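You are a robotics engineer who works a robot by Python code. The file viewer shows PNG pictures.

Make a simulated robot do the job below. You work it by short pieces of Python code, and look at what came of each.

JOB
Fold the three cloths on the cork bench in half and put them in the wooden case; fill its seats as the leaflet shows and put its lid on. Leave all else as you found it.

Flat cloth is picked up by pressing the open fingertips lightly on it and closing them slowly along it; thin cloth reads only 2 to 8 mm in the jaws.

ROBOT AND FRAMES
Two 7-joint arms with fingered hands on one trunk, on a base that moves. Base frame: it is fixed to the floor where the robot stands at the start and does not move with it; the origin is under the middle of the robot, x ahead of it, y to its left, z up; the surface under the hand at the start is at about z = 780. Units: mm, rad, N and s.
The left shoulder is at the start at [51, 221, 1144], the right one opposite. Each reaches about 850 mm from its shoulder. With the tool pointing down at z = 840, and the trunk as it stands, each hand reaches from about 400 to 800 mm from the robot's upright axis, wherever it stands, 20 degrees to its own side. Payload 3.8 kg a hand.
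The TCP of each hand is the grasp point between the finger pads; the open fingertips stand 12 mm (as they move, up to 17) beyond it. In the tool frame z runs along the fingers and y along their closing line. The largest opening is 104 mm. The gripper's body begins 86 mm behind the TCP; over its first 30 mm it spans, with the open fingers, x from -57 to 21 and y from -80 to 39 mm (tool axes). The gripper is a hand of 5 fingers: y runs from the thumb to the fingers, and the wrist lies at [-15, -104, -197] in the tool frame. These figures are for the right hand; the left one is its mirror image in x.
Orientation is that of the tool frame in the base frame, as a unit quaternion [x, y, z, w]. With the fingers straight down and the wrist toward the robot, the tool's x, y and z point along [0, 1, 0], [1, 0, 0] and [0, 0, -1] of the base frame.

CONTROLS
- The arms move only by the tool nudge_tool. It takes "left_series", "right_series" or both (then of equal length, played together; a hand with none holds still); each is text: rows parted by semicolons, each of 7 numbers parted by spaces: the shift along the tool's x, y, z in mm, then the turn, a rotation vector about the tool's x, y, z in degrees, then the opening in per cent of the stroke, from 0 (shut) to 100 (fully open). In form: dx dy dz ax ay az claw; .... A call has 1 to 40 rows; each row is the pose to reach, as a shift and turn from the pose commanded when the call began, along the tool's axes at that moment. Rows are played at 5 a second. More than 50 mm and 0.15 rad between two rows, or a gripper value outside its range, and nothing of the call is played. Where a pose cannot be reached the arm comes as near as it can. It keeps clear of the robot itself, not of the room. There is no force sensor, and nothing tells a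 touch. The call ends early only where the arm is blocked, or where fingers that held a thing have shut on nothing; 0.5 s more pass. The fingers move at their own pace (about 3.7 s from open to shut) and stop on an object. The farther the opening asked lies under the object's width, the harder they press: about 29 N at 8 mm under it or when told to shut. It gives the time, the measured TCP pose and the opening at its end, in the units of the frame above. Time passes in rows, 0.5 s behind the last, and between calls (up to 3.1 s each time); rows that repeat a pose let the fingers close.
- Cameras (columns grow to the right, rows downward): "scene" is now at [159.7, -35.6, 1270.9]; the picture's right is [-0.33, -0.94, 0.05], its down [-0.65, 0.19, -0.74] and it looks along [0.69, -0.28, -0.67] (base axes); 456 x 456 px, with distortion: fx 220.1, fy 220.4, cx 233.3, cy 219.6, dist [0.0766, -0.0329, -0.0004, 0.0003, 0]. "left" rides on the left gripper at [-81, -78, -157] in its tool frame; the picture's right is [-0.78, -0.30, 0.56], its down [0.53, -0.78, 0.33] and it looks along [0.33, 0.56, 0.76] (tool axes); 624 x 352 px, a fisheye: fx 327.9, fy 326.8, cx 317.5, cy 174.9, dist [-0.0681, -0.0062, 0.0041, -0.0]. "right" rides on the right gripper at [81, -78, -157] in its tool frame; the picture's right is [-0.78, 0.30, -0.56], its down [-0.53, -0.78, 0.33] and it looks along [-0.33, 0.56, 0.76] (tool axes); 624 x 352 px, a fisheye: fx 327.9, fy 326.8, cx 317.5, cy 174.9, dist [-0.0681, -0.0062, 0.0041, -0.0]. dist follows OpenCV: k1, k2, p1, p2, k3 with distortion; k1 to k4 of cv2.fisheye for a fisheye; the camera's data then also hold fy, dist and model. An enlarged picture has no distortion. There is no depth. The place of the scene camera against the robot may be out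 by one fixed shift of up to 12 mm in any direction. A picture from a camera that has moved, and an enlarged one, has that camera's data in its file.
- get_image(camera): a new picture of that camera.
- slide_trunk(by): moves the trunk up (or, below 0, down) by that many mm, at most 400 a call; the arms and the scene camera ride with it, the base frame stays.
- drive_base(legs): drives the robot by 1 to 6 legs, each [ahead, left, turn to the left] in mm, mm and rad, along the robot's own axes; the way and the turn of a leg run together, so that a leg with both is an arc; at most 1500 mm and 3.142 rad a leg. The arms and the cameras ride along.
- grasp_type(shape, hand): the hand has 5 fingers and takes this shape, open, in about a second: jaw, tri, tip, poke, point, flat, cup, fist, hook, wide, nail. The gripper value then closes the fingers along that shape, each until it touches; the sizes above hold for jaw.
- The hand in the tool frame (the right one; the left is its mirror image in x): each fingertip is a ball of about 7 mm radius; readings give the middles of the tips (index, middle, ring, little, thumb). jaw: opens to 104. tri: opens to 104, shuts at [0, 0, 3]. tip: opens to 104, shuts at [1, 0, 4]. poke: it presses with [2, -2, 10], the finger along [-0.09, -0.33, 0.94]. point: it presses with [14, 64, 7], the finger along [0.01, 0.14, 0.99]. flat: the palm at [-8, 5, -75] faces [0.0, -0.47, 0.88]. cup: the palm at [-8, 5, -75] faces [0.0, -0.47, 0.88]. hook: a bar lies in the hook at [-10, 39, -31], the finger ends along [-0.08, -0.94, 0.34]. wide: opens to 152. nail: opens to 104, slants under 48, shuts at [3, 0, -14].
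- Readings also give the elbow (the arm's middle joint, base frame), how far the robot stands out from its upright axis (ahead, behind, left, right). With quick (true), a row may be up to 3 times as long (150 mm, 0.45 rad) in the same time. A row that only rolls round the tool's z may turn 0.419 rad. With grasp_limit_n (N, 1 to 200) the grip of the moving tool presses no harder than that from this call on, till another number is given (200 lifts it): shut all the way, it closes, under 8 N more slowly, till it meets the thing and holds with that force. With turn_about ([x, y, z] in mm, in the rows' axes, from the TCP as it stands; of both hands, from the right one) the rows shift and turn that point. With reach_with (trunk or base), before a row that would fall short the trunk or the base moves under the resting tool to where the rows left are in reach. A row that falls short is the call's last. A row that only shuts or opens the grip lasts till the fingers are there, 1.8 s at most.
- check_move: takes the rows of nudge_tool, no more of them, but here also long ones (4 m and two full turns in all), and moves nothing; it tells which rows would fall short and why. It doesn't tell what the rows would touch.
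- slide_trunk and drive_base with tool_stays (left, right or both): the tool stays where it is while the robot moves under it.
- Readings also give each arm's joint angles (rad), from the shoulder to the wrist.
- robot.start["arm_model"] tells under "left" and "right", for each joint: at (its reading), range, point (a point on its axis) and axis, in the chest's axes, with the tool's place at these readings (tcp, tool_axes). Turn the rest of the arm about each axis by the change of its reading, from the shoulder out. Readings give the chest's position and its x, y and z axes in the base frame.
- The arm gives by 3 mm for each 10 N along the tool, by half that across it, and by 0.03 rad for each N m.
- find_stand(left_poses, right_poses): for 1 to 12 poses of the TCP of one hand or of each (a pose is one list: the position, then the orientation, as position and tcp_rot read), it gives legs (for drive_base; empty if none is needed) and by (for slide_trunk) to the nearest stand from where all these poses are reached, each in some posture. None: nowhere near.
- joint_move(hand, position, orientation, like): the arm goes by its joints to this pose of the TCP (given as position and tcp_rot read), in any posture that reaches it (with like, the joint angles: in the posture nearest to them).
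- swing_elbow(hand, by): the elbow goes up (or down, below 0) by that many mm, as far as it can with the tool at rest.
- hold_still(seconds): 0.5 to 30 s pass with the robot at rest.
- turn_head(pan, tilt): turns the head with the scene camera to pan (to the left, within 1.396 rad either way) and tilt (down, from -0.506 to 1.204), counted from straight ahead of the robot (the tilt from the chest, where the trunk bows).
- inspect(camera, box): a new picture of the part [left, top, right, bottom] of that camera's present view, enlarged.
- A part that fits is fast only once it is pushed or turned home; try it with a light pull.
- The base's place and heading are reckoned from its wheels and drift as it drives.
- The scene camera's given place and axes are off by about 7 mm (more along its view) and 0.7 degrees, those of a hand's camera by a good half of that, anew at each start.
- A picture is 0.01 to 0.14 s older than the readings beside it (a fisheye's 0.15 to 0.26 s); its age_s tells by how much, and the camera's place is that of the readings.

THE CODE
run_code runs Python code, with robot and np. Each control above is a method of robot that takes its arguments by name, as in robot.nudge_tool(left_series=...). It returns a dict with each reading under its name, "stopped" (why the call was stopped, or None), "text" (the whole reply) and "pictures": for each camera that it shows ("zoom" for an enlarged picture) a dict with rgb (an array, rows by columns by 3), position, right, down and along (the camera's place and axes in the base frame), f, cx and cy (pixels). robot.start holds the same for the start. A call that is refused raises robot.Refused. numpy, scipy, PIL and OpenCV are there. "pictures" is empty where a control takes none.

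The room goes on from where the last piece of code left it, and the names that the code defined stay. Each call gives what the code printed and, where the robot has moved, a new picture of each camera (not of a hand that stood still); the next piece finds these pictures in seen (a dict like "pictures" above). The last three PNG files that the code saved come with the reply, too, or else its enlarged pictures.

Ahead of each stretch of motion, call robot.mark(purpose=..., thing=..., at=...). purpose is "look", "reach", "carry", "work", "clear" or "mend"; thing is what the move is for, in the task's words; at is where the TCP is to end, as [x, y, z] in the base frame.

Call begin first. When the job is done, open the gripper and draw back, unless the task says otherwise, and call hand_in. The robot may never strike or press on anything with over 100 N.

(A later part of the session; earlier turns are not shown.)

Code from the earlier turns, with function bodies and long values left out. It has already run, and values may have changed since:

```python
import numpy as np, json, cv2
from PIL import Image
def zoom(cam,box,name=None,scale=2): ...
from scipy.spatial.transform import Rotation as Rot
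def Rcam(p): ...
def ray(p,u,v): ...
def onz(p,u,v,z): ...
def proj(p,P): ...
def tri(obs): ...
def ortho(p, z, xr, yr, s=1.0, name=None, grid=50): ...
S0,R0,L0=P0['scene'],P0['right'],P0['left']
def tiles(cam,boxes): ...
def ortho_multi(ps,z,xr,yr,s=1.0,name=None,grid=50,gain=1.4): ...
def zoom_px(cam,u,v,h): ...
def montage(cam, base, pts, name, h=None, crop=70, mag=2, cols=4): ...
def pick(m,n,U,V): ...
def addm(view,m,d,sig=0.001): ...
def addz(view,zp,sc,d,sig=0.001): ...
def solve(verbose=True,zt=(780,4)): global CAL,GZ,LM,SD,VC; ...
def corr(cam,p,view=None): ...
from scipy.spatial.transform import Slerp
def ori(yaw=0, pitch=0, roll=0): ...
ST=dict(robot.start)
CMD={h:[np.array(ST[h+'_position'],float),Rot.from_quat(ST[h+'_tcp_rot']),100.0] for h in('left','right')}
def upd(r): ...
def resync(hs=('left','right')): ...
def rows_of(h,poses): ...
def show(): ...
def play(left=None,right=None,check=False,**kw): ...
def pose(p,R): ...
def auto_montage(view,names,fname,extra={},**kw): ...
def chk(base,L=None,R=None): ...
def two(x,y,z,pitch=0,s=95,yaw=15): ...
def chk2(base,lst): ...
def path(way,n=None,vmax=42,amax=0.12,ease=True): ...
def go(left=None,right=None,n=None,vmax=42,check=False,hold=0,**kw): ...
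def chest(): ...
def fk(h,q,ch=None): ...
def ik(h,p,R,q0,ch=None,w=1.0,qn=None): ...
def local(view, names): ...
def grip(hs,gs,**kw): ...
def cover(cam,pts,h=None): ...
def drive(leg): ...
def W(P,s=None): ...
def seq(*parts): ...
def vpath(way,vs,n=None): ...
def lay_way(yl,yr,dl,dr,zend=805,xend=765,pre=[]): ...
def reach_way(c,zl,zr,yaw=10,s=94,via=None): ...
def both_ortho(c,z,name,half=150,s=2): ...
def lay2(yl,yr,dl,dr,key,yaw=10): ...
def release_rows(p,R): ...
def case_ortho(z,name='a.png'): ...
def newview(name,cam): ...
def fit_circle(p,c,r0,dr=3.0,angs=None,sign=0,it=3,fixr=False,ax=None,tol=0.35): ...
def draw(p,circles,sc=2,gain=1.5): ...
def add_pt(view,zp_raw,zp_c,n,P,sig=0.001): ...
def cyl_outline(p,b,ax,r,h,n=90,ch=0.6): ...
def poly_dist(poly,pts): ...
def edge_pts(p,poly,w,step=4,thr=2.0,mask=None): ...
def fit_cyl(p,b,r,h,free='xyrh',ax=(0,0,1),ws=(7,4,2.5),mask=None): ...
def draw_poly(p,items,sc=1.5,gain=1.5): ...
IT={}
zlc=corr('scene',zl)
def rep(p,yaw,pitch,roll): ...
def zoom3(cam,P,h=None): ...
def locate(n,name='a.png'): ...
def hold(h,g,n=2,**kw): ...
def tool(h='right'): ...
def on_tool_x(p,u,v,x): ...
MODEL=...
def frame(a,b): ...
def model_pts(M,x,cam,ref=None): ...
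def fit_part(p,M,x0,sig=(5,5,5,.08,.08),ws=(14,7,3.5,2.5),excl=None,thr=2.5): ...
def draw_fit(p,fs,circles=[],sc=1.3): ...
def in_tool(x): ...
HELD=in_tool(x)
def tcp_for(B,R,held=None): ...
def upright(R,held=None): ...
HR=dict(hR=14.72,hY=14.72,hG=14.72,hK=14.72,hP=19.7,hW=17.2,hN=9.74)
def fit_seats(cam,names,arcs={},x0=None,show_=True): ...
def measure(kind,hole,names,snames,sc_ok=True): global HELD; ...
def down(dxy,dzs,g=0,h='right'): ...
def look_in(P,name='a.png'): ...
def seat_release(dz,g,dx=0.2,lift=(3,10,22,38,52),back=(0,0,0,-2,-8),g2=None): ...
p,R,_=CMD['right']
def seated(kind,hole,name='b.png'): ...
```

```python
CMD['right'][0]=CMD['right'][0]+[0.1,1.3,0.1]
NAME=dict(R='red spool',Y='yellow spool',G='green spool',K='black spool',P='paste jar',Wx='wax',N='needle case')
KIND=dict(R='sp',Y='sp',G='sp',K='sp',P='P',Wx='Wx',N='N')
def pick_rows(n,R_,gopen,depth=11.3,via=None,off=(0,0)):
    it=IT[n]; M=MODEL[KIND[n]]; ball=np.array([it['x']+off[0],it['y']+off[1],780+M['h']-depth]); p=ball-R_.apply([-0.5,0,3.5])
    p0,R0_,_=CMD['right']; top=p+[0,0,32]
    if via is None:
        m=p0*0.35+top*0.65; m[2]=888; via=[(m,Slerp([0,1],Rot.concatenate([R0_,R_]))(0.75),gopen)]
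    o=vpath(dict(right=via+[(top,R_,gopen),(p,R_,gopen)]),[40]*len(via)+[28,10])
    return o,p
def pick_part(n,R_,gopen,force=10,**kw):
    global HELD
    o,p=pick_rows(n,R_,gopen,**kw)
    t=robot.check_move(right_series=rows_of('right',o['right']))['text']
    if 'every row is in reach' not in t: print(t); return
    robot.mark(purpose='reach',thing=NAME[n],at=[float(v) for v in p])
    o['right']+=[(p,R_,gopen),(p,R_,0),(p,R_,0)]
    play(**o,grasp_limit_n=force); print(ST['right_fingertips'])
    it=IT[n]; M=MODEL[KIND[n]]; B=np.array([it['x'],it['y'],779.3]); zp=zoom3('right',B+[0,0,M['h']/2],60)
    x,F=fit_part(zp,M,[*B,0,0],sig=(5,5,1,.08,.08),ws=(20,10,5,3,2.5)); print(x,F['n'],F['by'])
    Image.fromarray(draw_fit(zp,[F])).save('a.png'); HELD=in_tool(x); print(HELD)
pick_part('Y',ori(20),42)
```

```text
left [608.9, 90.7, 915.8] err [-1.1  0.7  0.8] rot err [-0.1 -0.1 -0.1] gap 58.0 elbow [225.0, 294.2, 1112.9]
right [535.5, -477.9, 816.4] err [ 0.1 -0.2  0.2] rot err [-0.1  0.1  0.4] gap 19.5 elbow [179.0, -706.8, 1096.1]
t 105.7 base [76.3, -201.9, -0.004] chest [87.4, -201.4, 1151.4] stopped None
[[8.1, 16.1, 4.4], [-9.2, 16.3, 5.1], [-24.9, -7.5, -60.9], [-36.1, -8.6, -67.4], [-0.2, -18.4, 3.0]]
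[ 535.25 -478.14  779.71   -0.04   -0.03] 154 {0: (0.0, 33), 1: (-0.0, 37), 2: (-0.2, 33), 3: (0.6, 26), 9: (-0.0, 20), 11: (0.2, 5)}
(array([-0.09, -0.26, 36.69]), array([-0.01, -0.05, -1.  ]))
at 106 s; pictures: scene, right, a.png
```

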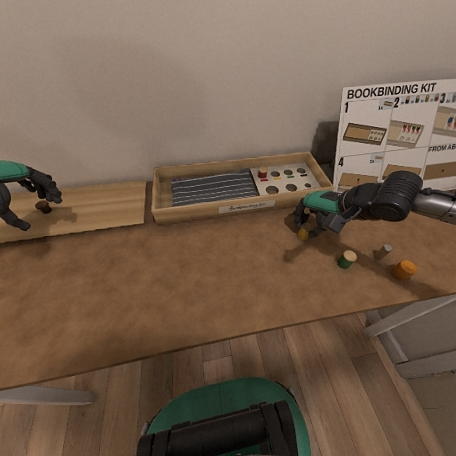

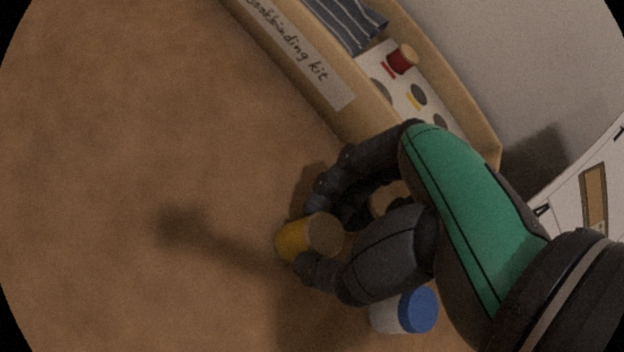

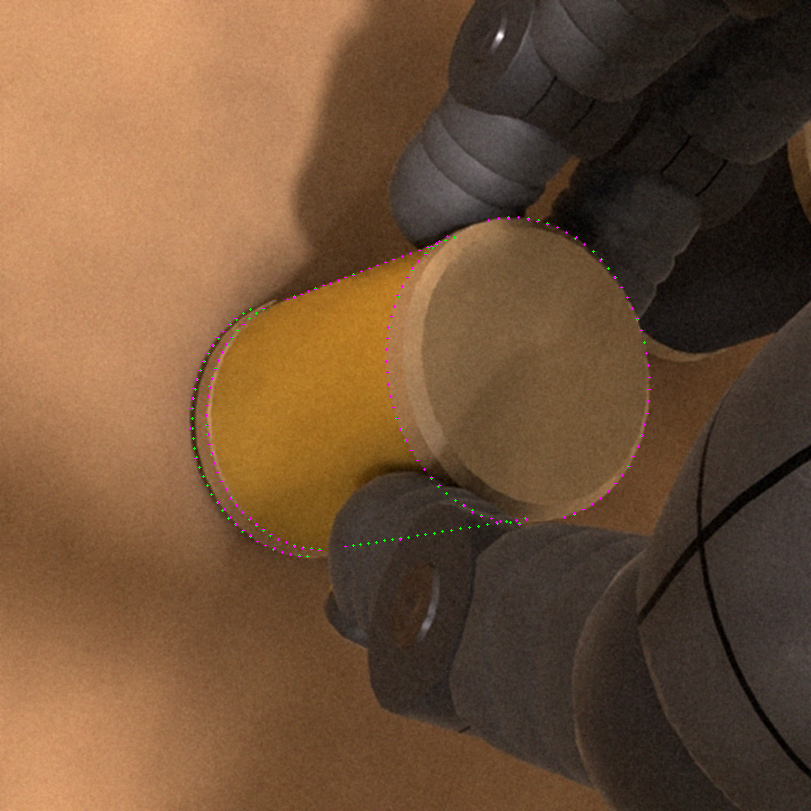

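```python
def carry(n,hole,Rp,off=(-0.5,0.8,3.5),fix=0.7,zc=890):
    a=Rp.apply(HELD[1]); Rp=Rot.from_rotvec(np.cross(a,[0,0,1.])*fix)*Rp
    pH=tcp_for(W(hole)+off,Rp); p0,R0_,_=CMD['right']; S=Slerp([0,1],Rot.concatenate([R0_,Rp])); dz=(p0[2]-816.3)
    u=(pH-p0)*[1,1,0]; L=np.linalg.norm(u); u/=L
    key=[(p0+u*3+[0,0,34],R0_,0)]
    a1=p0+u*min(45,L*.25); a1[2]=zc-10+dz; key.append((a1,S(0.2),0))
    a2=pH-u*min(40,L*.25); a2[2]=zc+dz; key.append((a2,S(0.92),0))
    key+=[(pH+[0,0,22],Rp,0),(pH,Rp,0)]
    o=vpath(dict(right=key),[17,30,40,22,10])
    t=robot.check_move(right_series=rows_of('right',o['right']))['text']
    if 'every row is in reach' not in t: print(t); return False
    robot.mark(purpose='carry',thing=NAME[n],at=[float(v) for v in pH-[0,0,18]])
    play(**o); print(ST['right_fingertips']); return True
if carry('Y','hY',ori(-15)):
    d,x=measure('sp','hY',['hY','hP','hW','hN'],['hY','hG','hK','hP','hW','hN'])
```

```text
left [608.9, 90.7, 915.8] err [-1.1  0.7  0.8] rot err [-0.1 -0.1 -0.1] gap 58.0 elbow [225.0, 294.2, 1112.9]
right [769.7, -473.2, 843.7] err [ 0.1 -0.2  0.2] rot err [ 0.2 -0.2  0. ] gap 19.2 elbow [359.0, -564.1, 1035.0]
t 109.2 base [76.3, -201.9, -0.004] chest [87.4, -201.4, 1151.3] stopped None
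[[8.1, 16.1, 4.4], [-9.6, 15.9, 4.1], [-24.5, -4.0, -66.1], [-36.5, -6.3, -69.9], [-0.2, -18.4, 3.0]]
part [ 766.46 -472.74  807.45    0.01   -0.01] 117 {0: (0.0, 29), 1: (-0.1, 29), 2: (0.1, 34), 3: (-0.7, 2), 9: (0.2, 20), 11: (-0.9, 3)} moved in hand [-0.14 -1.77 -0.34]
right seats [-0.18  1.04 -0.87 -5.86  2.18 -1.53] {'hY': (56, 0.06), 'hP': (75, 0.04), 'hW': (61, 0.04), 'hN': (90, 0.04)}
HAND: hole - foot [ 1.9  -0.05 -5.16]
scene seats [-0.83  0.3   0.71  1.22  0.11 -1.17] {'hY': (42, 0.1), 'hG': (90, 0.0), 'hK': (89, -0.0), 'hP': (73, 0.02), 'hW': (85, 0.01), 'hN': (90, 0.02)}
SCENE: hole - foot [ 1.85  2.14 -5.02] 163 [0.   0.02]
JOINT [ 1.67  0.94 -4.33] res [ 0.03  0.45 -0.22] [-0.08 -1.26  0.6 ] depth -1.212248669979548
at 109 s; pictures: scene, right, a.png
```

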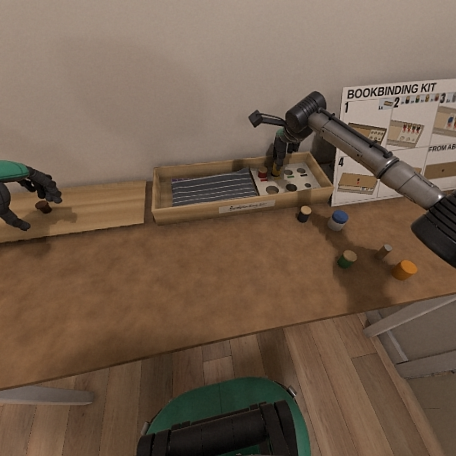

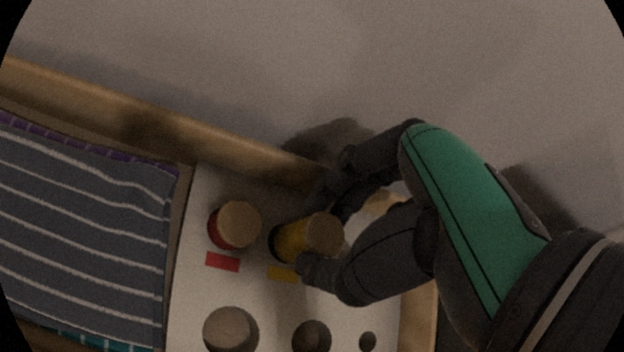

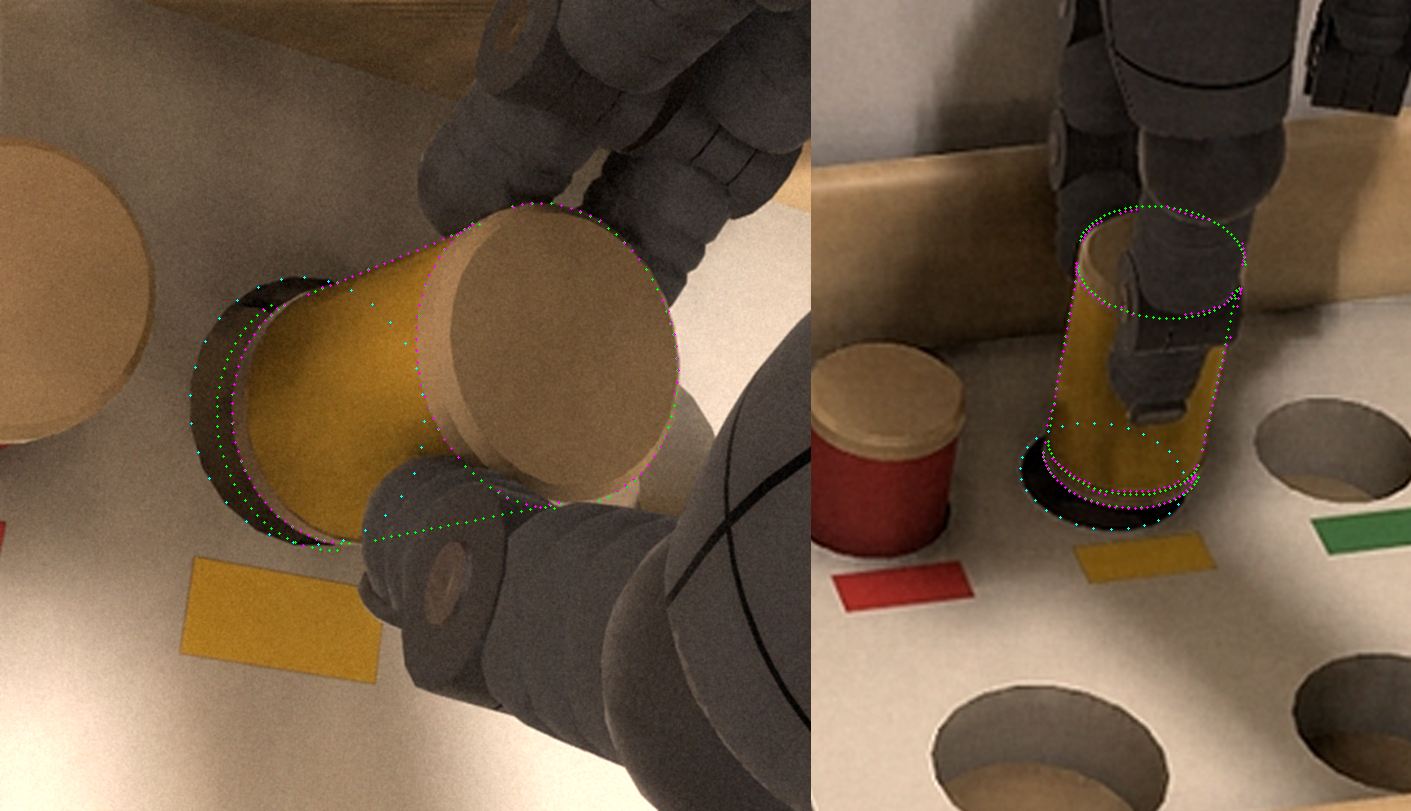

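```python
_fit_part=fit_part
def fit_part(p,M,x0,sig=(5,5,5,.08,.08),ws=(14,7,3.5,2.5),multi=True,**kw):
    best=None; x0=np.array(x0,float); starts=[(0,0)]+([(1.3,0),(-1.3,0),(0,1.3),(0,-1.3)] if multi else [])
    for i,(dx,dy) in enumerate(starts):
        y0=x0+[dx,dy,0,-dx/34,-dy/34]
        x,F=_fit_part(p,M,y0,sig,ws if i==0 else (6,3.5,2.5),**kw)
        if best is None or F['n']>best[1]['n']: best=(x,F)
    return best
d,x=measure('sp','hY',['hY','hP','hW','hN'],['hY','hG','hK','hP','hW','hN'])
```

```text
part [ 767.71 -475.16  806.12   -0.01    0.03] 144 {0: (-0.2, 30), 1: (-0.2, 34), 2: (0.3, 25), 3: (-0.0, 35), 9: (-0.4, 18), 11: (1.6, 2)} moved in hand [-2.01  1.87  1.28]
right seats [-0.18  1.05 -0.84 -5.87  1.34 -1.51] {'hY': (57, 0.08), 'hP': (75, 0.04), 'hW': (61, 0.04), 'hN': (90, 0.03)}
HAND: hole - foot [ 0.65  2.37 -3.77]
scene seats [-0.85  0.32  0.73  1.28  0.24 -1.15] {'hY': (41, 0.13), 'hG': (90, 0.0), 'hK': (85, -0.03), 'hP': (73, 0.02), 'hW': (85, 0.01), 'hN': (90, 0.02)}
SCENE: hole - foot [-0.18  2.9  -3.75] 159 [-0.04  0.02]
JOINT [ 0.8   2.16 -4.43] res [-0.    0.1  -0.05] [ 0.   -0.28  0.16] depth 0.6960755883614985
at 109 s; pictures: a.png
```

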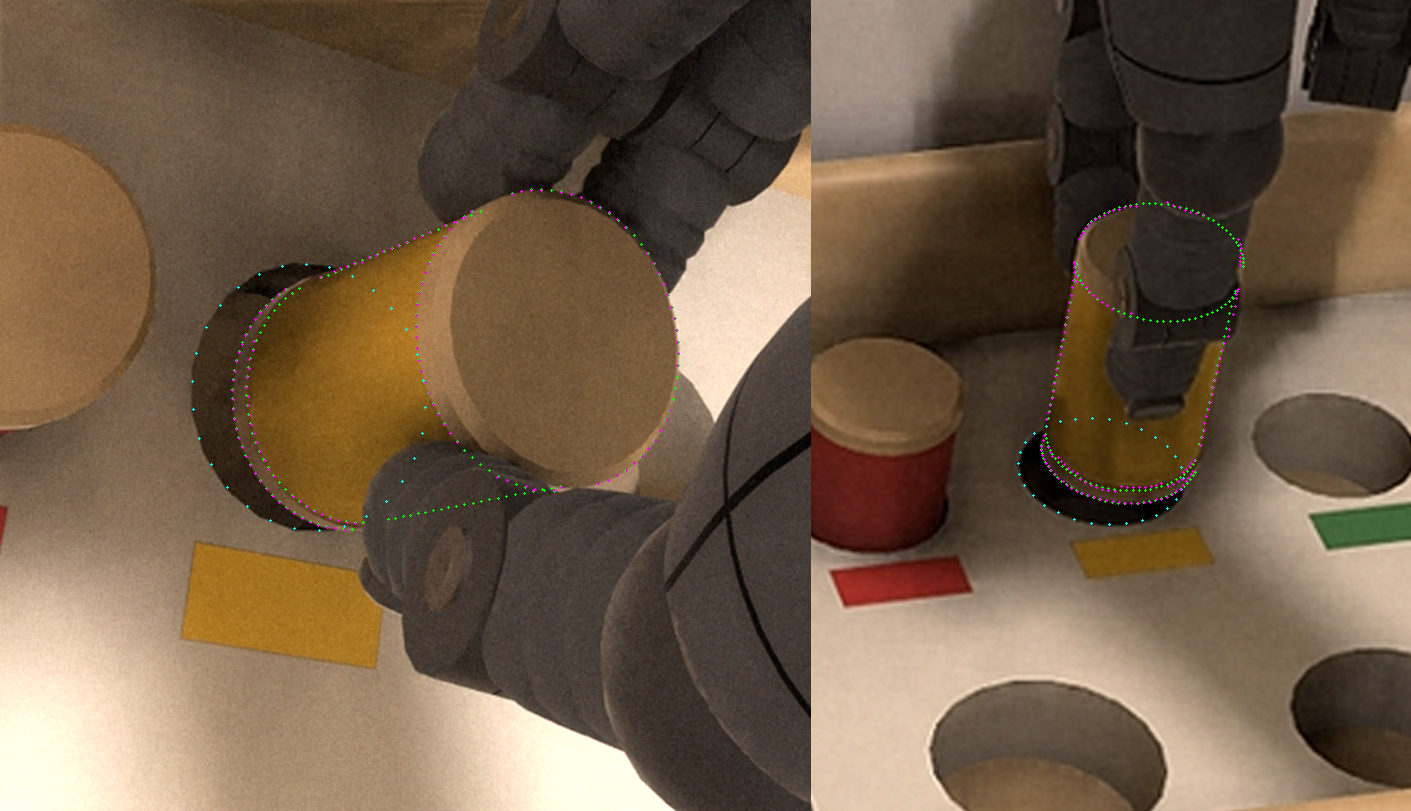

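```python
def insert(n,d,x,depth,tilt=None,pre=1.0):
    p,R,_=CMD['right']; ab=np.array(x[3:5] if tilt is None else tilt); a=frame(*ab)[0]
    Q=Rot.from_rotvec(np.cross(a,[0,0,1.])); R2=Q*R
    foot=p+R.apply(HELD[0]); base=foot+[d[0],d[1],0]-R2.apply(HELD[0]); gap=-d[2]
    zs=[0,max(0,gap-2.5)*0.6,max(0,gap-1.5),gap+0.5,gap+2.5]; z=zs[-1]
    while z<gap+depth-0.1: z=min(z+3,gap+depth); zs.append(z)
    robot.mark(purpose='carry',thing=NAME[n],at=[float(v) for v in base-[0,0,zs[-1]]])
    play(right=[(base-[0,0,z],R2,0) for z in zs]); print(ST['right_fingertips'])
insert('Y',(0.8,2.2,-4.2),x,5,tilt=(-0.02,0.025))
look_in(W('hY')+[0,0,14])
```

```text
left [609.0, 90.7, 915.8] err [-1.   0.7  0.8] rot err [-0.1 -0.1 -0.1] gap 58.0 elbow [225.0, 294.2, 1112.9]
right [771.8, -471.4, 834.6] err [0.6 0.4 0.3] rot err [-0.  -0.1  0.1] gap 19.2 elbow [362.0, -557.0, 1033.9]
t 110.9 base [76.3, -201.9, -0.004] chest [87.5, -201.4, 1151.3] stopped None
[[8.1, 16.1, 4.4], [-9.6, 15.9, 4.1], [-24.5, -4.0, -66.1], [-36.5, -6.3, -69.9], [-0.2, -18.4, 3.0]]
at 111 s; pictures: scene, right, a.png
```

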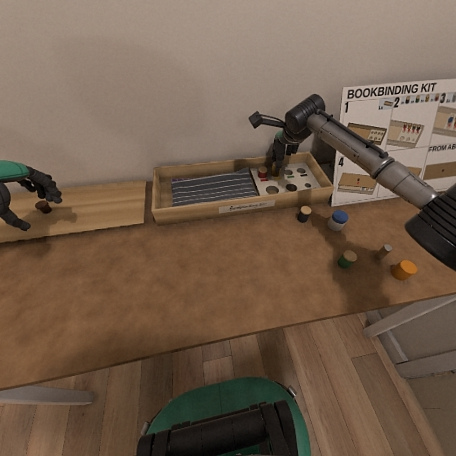

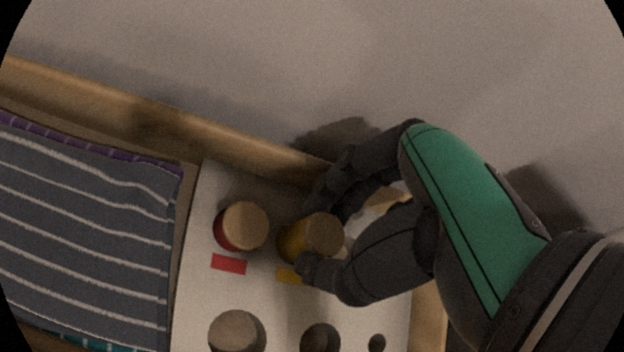

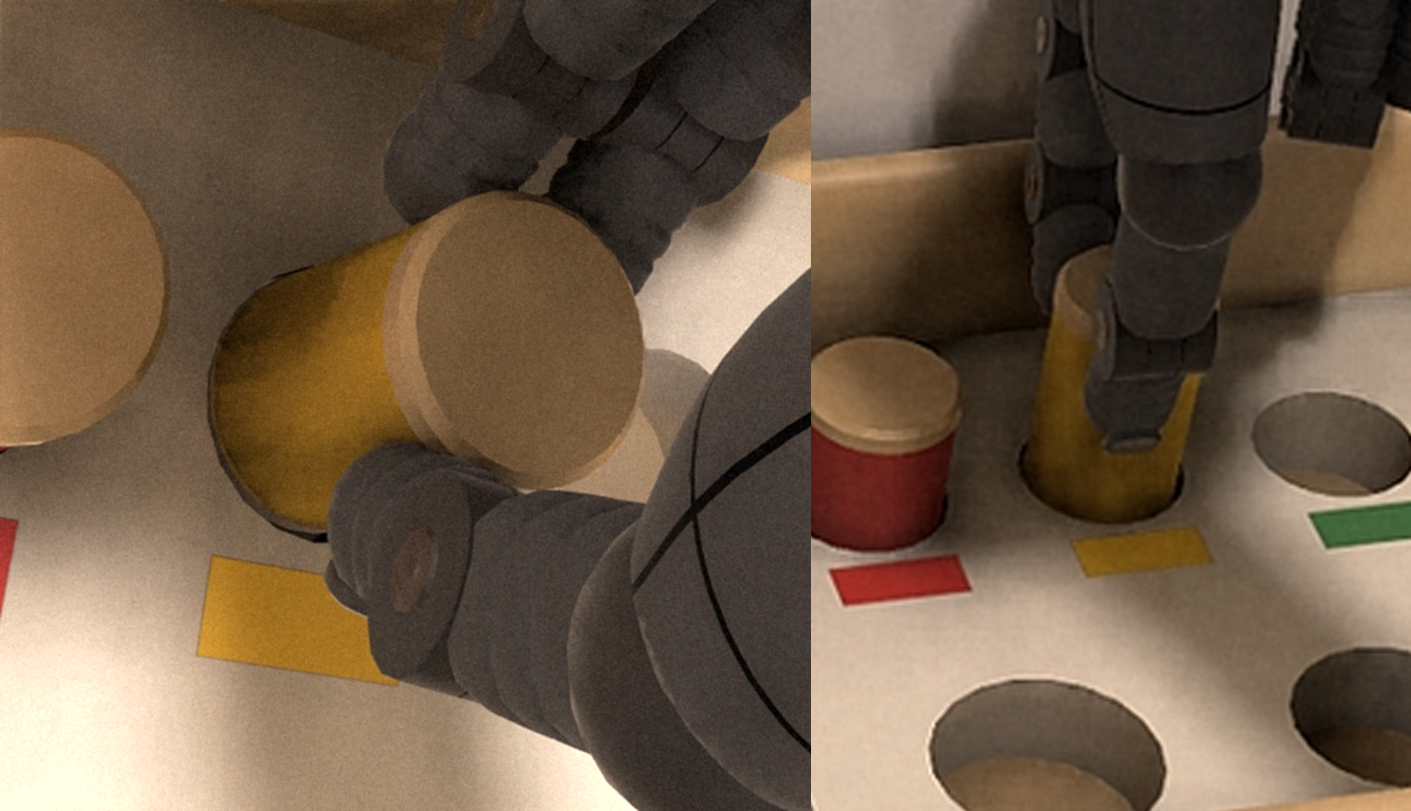

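```python
def release(n,dz,g,g2=42,dxy=(0,0),back=10):
    p,R,_=CMD['right']; q=p+[dxy[0],dxy[1],-dz]
    robot.mark(purpose='clear',thing=NAME[n],at=[float(v) for v in q+[-back,0,54]])
    rows=[((p+q)/2,R,0),(q,R,0)] if dz else []
    rows+=[(q,R,g),(q,R,g)]+[(q+[-b*back,0,z],R,g if z<20 else g2) for z,b in zip((3,10,22,39,54),(0,0,0,.3,1))]
    play(right=rows)
release('Y',4.5,29,dxy=(-0.4,0))
seated('sp','hY')
```

```text
left [608.8, 90.7, 915.9] err [-1.2  0.7  0.9] rot err [-0.1 -0.1 -0.1] gap 58.0 elbow [225.0, 294.2, 1112.9]
right [760.5, -471.7, 883.9] err [-0.3  0.1  0.1] rot err [-0.2 -0.1 -0.1] gap 43.2 elbow [359.1, -574.0, 1048.9]
t 114.0 base [76.3, -201.9, -0.004] chest [87.2, -201.5, 1151.4] stopped None
hY foot at [  0.51   1.15 787.1 ] 120
at 114 s; pictures: scene, right, b.png
```

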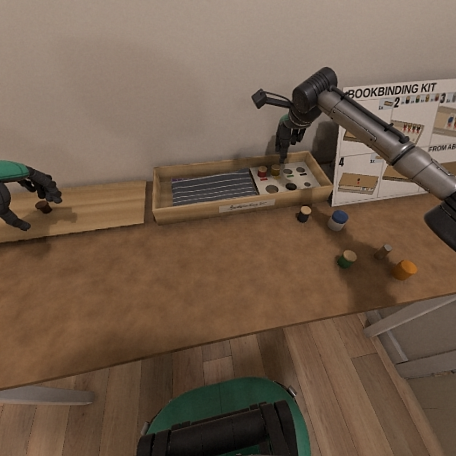

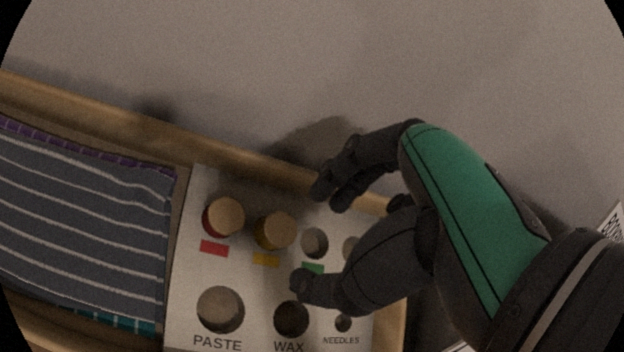

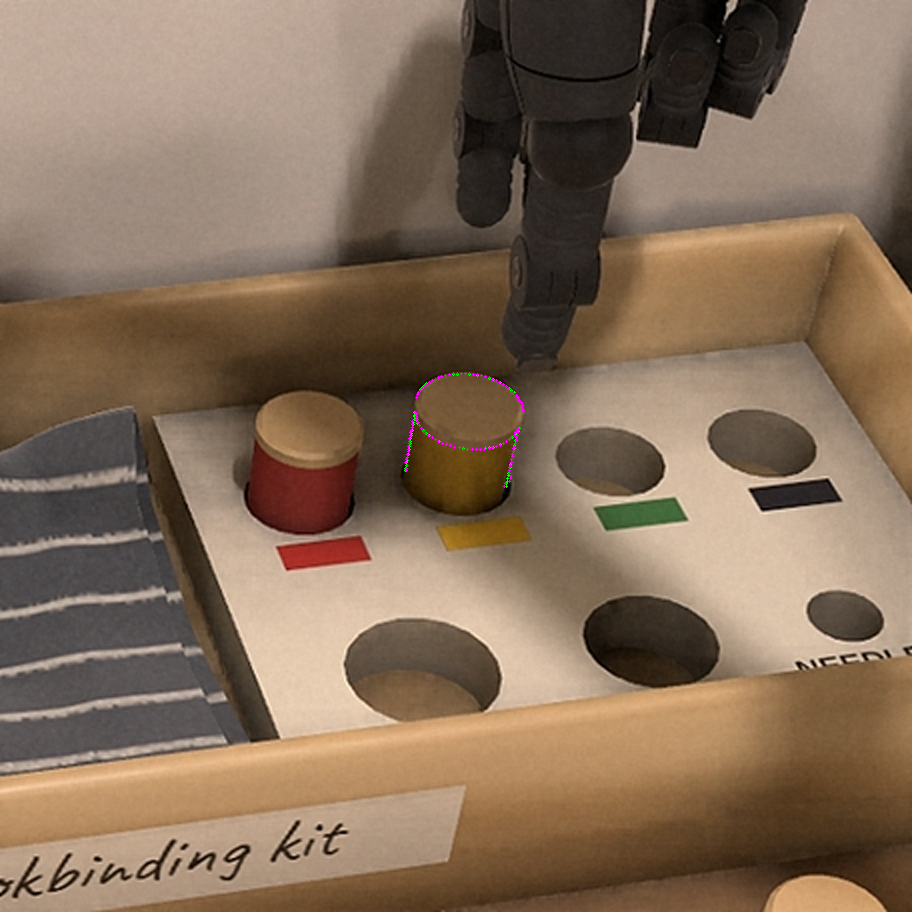

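```python
S2,xs2=fit_seats('scene',['hG','hK','hP','hW','hN'])
S1_,xs1=fit_seats('right',['hG','hP','hW','hN'])
def top_h(kind,hole,cam,S):
    M=MODEL[kind]; P=S[hole]; zq=zoom3(cam,P+[0,0,12]); Mt=dict(c=[c for c in M['c'] if c[1]>20],s=[(r,21,h1) for r,h0,h1 in M['s']],h=M['h'])
    x,F=fit_part(zq,Mt,[P[0],P[1],P[2]-18,0,0],sig=(.6,.6,8,.01,.01),ws=(14,7,3,2),multi=False); return x,F,zq
def depth_of(kind,hole,S1_,S2):
    a,Fa,za=top_h(kind,hole,'right',S1_); b,Fb,zb=top_h(kind,hole,'scene',S2); h=MODEL[kind]['h']
    ta=a[:3]+frame(*a[3:])[0]*h; tb=b[:3]+frame(*b[3:])[0]*h
    u1=ta-za['position']; u1/=np.linalg.norm(u1); u2=tb-zb['position']; u2/=np.linalg.norm(u2)
    M1=np.eye(3)-np.outer(u1,u1); M2=np.eye(3)-np.outer(u2,u2); t=np.linalg.solve(M1+M2,M1@(ta-S1_[hole])+M2@(tb-S2[hole]))
    print(hole,'top rel. seat',t,'depth',round(h-t[2],1),'| hand',ta-S1_[hole],'scene',tb-S2[hole],Fa['n'],Fb['n'])
for hname in('hR','hY'): depth_of('sp',hname,S1_,S2)
```

```text
scene seats [2.81 0.33 1.29 3.   0.51 7.25] {'hG': (90, 0.01), 'hK': (85, 0.01), 'hP': (74, -0.03), 'hW': (82, -0.0), 'hN': (90, -0.01)}
right seats [ 3.79  1.29  0.09 -2.71  4.28  7.38] {'hG': (90, 0.04), 'hP': (90, 0.01), 'hW': (87, 0.02), 'hN': (72, 0.03)}
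hR top rel. seat [-1.25  0.47 25.14] depth 18.9 | hand [-1.21  0.65 25.11] scene [-0.83  0.11 24.79] 98 117
hY top rel. seat [-0.88  0.79 25.4 ] depth 18.6 | hand [-1.11  1.46 26.29] scene [ 0.38 -0.06 24.44] 115 98
at 114 s; pictures: 451_zoom.png, 453_zoom.png, 455_zoom.png
```

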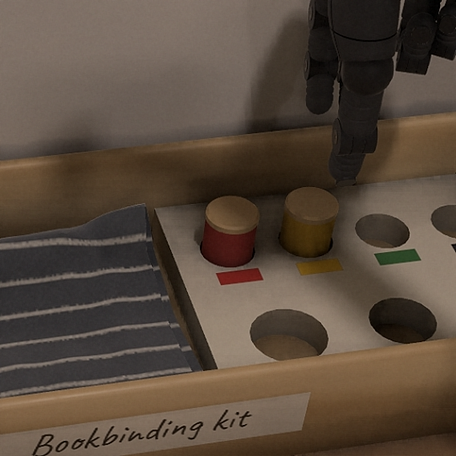

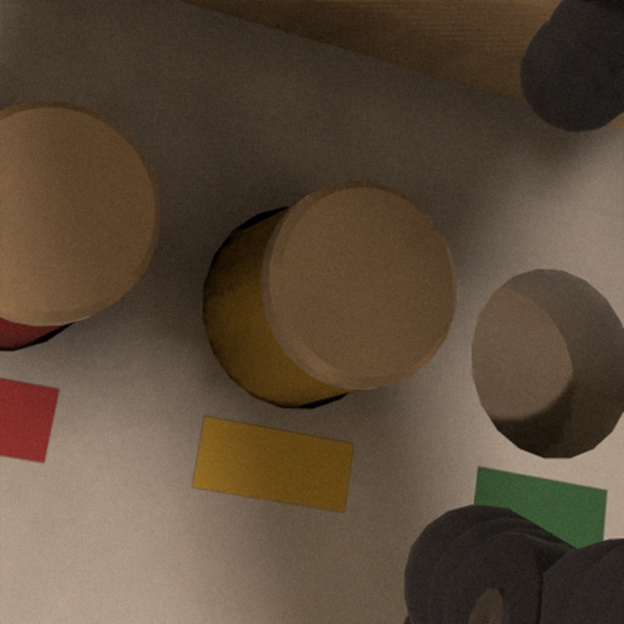

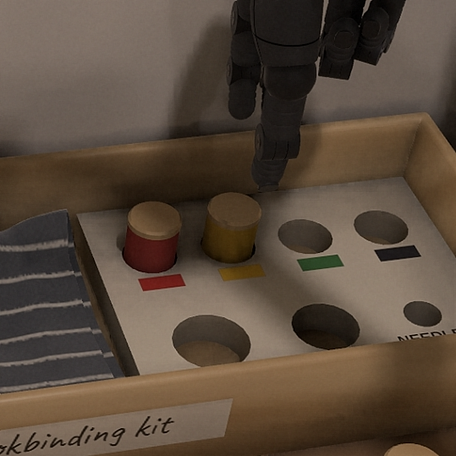

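```python
SEAT0={n:W(n) for n in HR}; _W=W; CASE=np.array([3.9,0.3,8.3])
def W(P,s=None):
    Q=_W(P,s)
    if isinstance(P,str) and (P in HR or P[0] in 'ci' or P.startswith('lab')):
        C=np.mean(list(SEAT0.values()),0); Q=Rot.from_rotvec([0,0,CASE[2]/1000]).apply(Q-C)+C+[CASE[0],CASE[1],0]
    return Q
S2,xs2=fit_seats('scene',['hG','hK','hP','hW','hN'])
pick_part('G',ori(25,4),42,depth=10.3)
```

```text
scene seats [-0.32 -0.37  0.58  1.12  0.92 -0.96] {'hG': (90, 0.04), 'hK': (90, 0.02), 'hP': (75, 0.01), 'hW': (81, -0.02), 'hN': (88, 0.04)}
left [608.9, 90.6, 915.9] err [-1.1  0.6  0.9] rot err [-0.1 -0.1 -0.1] gap 58.0 elbow [225.0, 294.0, 1114.0]
right [440.2, -541.9, 816.9] err [-0.1 -0.  -0.3] rot err [-0.3 -0.1 -0.2] gap 18.2 elbow [98.1, -709.1, 1206.1]
t 119.2 base [76.3, -201.9, -0.004] chest [87.2, -201.5, 1151.8] stopped None
[[8.8, 15.0, 3.9], [-9.4, 15.9, 4.9], [-25.0, -7.1, -60.7], [-36.7, -7.2, -66.9], [1.0, -19.9, 3.4]]
[ 441.54 -542.78  779.02   -0.06   -0.03] 154 {0: (-0.1, 29), 1: (-0.2, 33), 2: (-0.4, 32), 3: (0.1, 36), 9: (-0.8, 21), 11: (0.9, 3)}
(array([-1.16, -1.8 , 37.85]), array([-0.01,  0.01, -1.  ]))
at 119 s; pictures: scene, right, a.png
```

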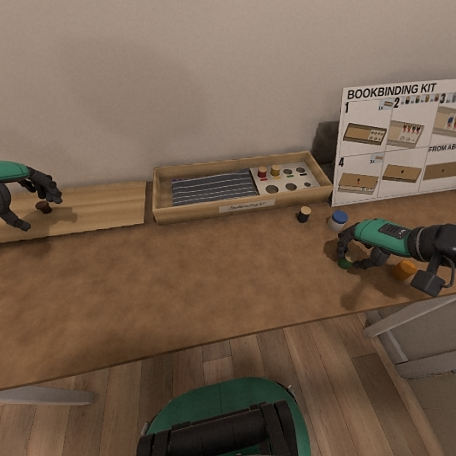

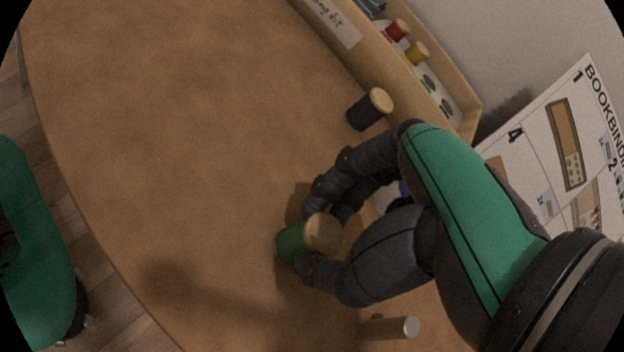

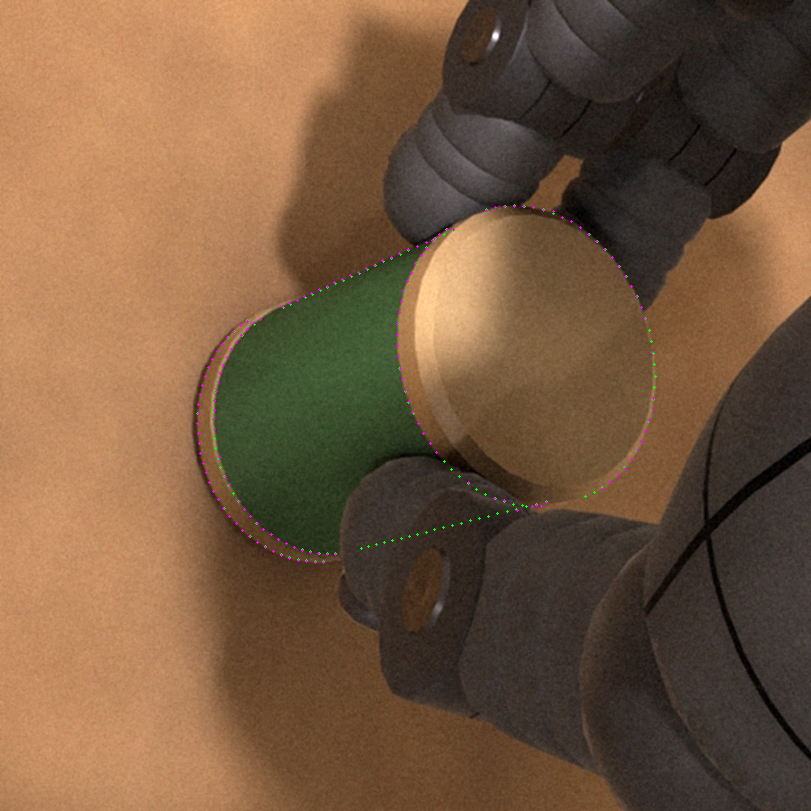

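```python
L0c=corr('left',L0,'L0')
def on_y(p,u,v,y):
    o_,d_=ray(p,u,v); return (o_+d_*(y-o_[1])/d_[1]).round()
print('rear panel edge',[on_y(zlc,u/2,v/2,-604) for u,v in((368,545),(332,592))])
if carry('G','hG',ori(-22,4),off=(-0.3,1.2,4),fix=1.0):
    d,x=measure('sp','hG',['hG','hP','hW','hN'],['hG','hK','hP','hW','hN'])
```

```text
rear panel edge [array([ 696., -604.,  899.]), array([ 705., -604.,  867.])]
left [609.0, 90.7, 915.7] err [-1.   0.7  0.7] rot err [-0.1 -0.1 -0.1] gap 58.0 elbow [225.1, 294.2, 1112.9]
right [774.2, -514.9, 845.2] err [-0.1  0.5 -0. ] rot err [-0.   0.   0.1] gap 17.9 elbow [352.0, -572.0, 1033.9]
t 123.0 base [76.3, -201.9, -0.004] chest [87.5, -201.4, 1151.6] stopped None
[[8.8, 15.0, 3.9], [-9.4, 15.9, 4.9], [-25.1, -4.5, -64.9], [-37.1, -5.2, -70.8], [-0.9, -19.0, 3.3]]
part [ 771.32 -516.64  807.08    0.01    0.01] 152 {0: (-0.1, 31), 1: (-0.1, 35), 2: (0.1, 32), 3: (-0.1, 33), 9: (-0.6, 18), 11: (-0.4, 3)} moved in hand [-1.25 -0.5   0.27]
right seats [-0.24  1.46 -1.64 -6.36  3.65 -0.71] {'hG': (55, 0.06), 'hP': (68, 0.02), 'hW': (61, 0.02), 'hN': (90, 0.04)}
HAND: hole - foot [ 1.13  0.77 -5.35]
scene seats [-0.55 -0.33  0.74  1.57  0.77 -1.  ] {'hG': (52, 0.05), 'hK': (86, 0.0), 'hP': (75, -0.01), 'hW': (90, 0.0), 'hN': (88, -0.0)}
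SCENE: hole - foot [ 2.28 -0.16 -5.19] 172 [0.03 0.  ]
JOINT [ 0.92  1.12 -4.31] res [-0.01 -0.19  0.11] [ 0.02  0.51 -0.31] depth -1.0924025015458134
at 123 s; pictures: scene, right, a.png
```

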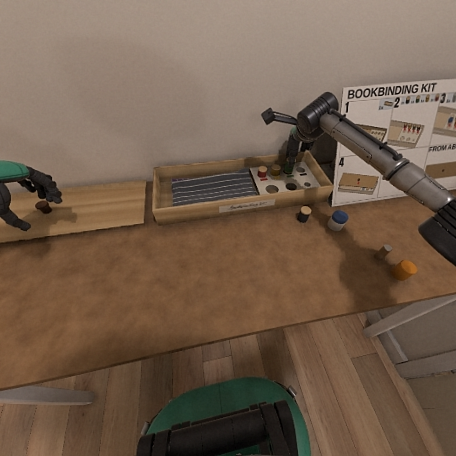

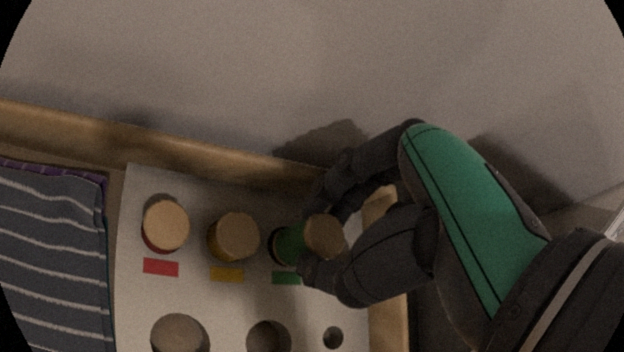

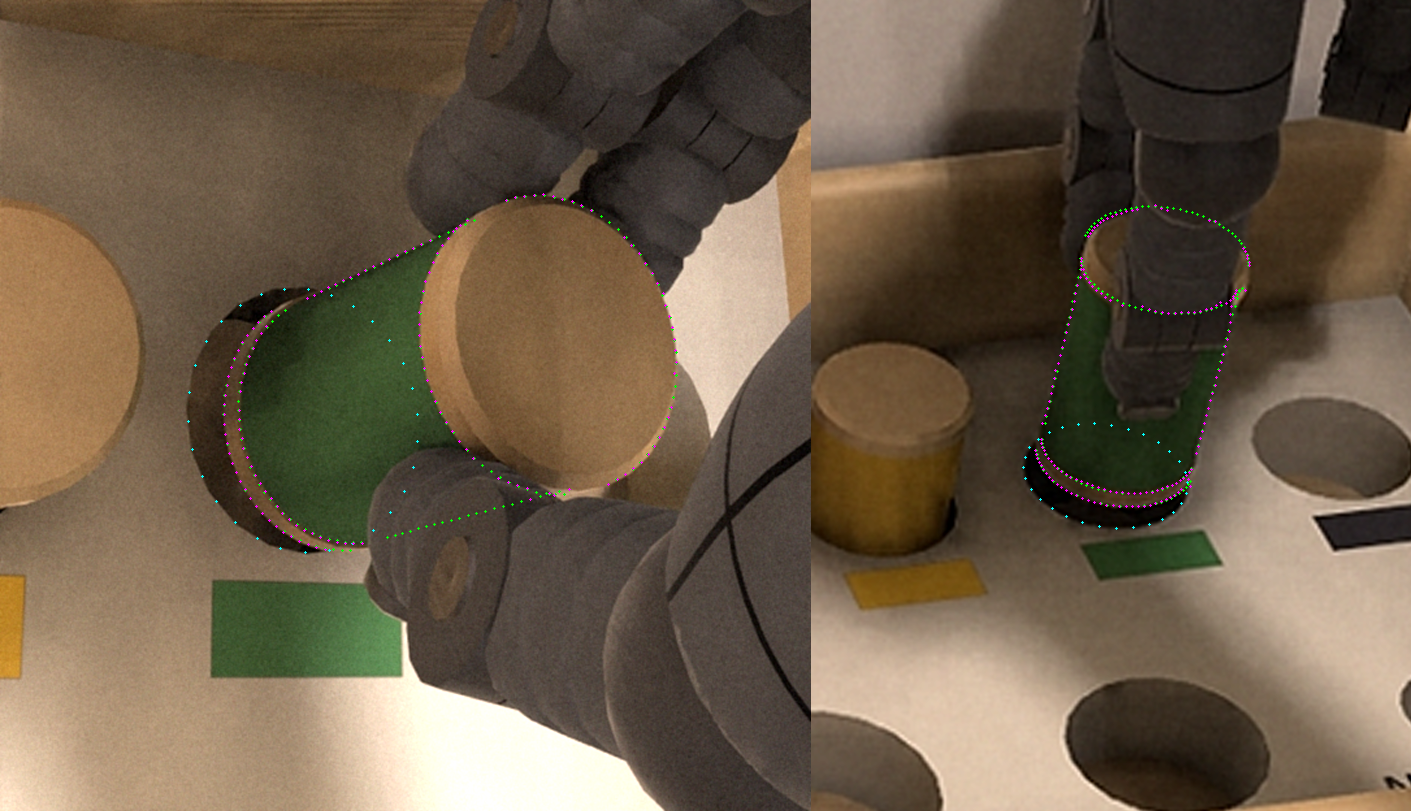

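```python
insert('G',(0.8,0.9,-4.7),x,8.5,tilt=(0.012,0.008))
look_in(W('hG')+[0,0,14])
```

```text
left [609.0, 90.7, 915.7] err [-1.   0.7  0.7] rot err [-0.1 -0.1 -0.1] gap 58.0 elbow [225.1, 294.2, 1112.9]
right [774.7, -514.3, 831.7] err [ 0.   0.5 -0.4] rot err [-0.1  0.1  0.1] gap 17.9 elbow [350.0, -570.9, 1028.1]
t 124.6 base [76.3, -201.9, -0.004] chest [87.4, -201.4, 1151.6] stopped None
[[8.8, 15.0, 3.9], [-9.4, 15.9, 4.9], [-25.1, -4.5, -64.9], [-37.1, -5.2, -70.8], [-0.9, -19.0, 3.3]]
at 125 s; pictures: scene, right, a.png
```

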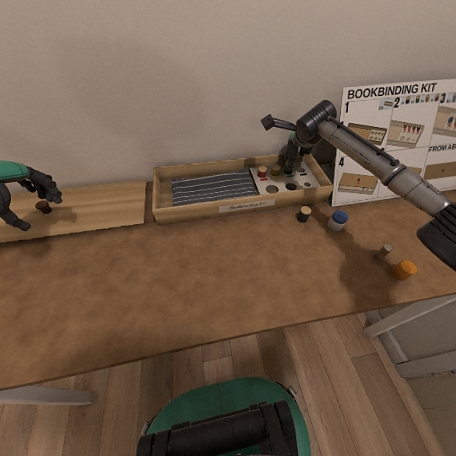

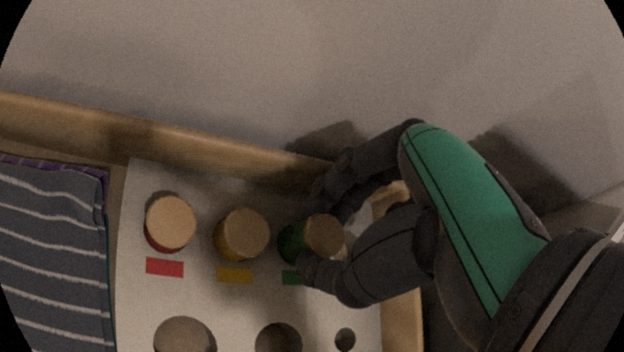

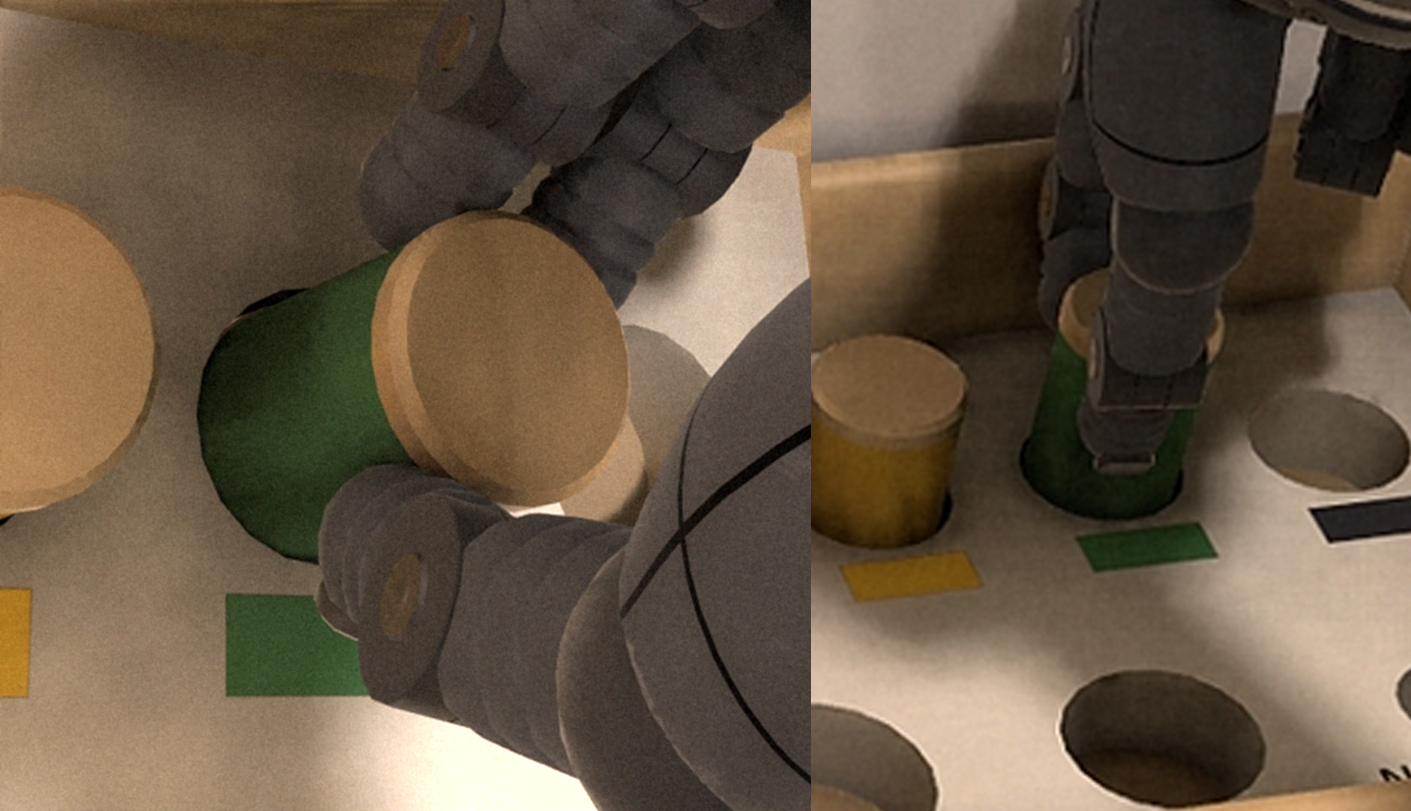

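```python
def release(n,dz,g,g2=42,shift=None,back=10,up=54):
    p,R,_=CMD['right']; q=p+[0,0,-dz]
    c=HELD[0]+HELD[1]*(HELD[0][2]-3.5)/max(1e-6,-HELD[1][2])   # part's axis at the fingertips, tool frame
    s=R.apply([0,c[1]-0.5,0]) if shift is None else np.array(shift,float); s[2]=0
    robot.mark(purpose='clear',thing=NAME[n],at=[float(v) for v in q+[-back,0,up]])
    rows=[((p+q)/2,R,0),(q,R,0)] if dz else []
    rows+=[(q+s*.15,R,g),(q+s*.6,R,g),(q+s,R,g),(q+s+[0,0,.3],R,g)]+[(q+s+[-b*back,0,z],R,g if z<25 else g2) for z,b in zip((3,10,22,39,up),(0,0,0,.3,1))]
    print('shift',s); play(right=rows)
release('G',1.0,28.5)
S2,xs2=fit_seats('scene',['hK','hP','hW','hN']); S1_,xs1=fit_seats('right',['hP','hW','hN'])
depth_of('sp','hG',S1_,S2)
seated('sp','hG')
```

```text
shift [-2.31  0.93  0.  ]
left [608.7, 90.7, 915.9] err [-1.3  0.7  0.9] rot err [-0.1 -0.1 -0.1] gap 58.0 elbow [225.1, 294.2, 1112.9]
right [762.5, -514.2, 885.2] err [ 0.1 -0.4  0.1] rot err [-0.1 -0.   0.1] gap 42.0 elbow [346.0, -590.1, 1045.1]
t 128.0 base [76.3, -201.9, -0.004] chest [87.3, -201.4, 1151.0] stopped None
scene seats [-0.87 -0.14  1.11  2.52  0.38 -0.15] {'hK': (89, -0.01), 'hP': (76, -0.02), 'hW': (88, -0.02), 'hN': (88, 0.03)}
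right seats [-0.93 -0.22  2.59 -4.14  0.43 -1.72] {'hP': (90, -0.0), 'hW': (90, 0.02), 'hN': (90, 0.03)}
hG top rel. seat [-0.62  0.18 24.95] depth 19.1 | hand [-1.07  1.3  26.69] scene [-1.11  0.27 25.41] 115 114
hG foot at [ -0.34  -0.4  785.27] 116
at 128 s; pictures: scene, right, b.png
```

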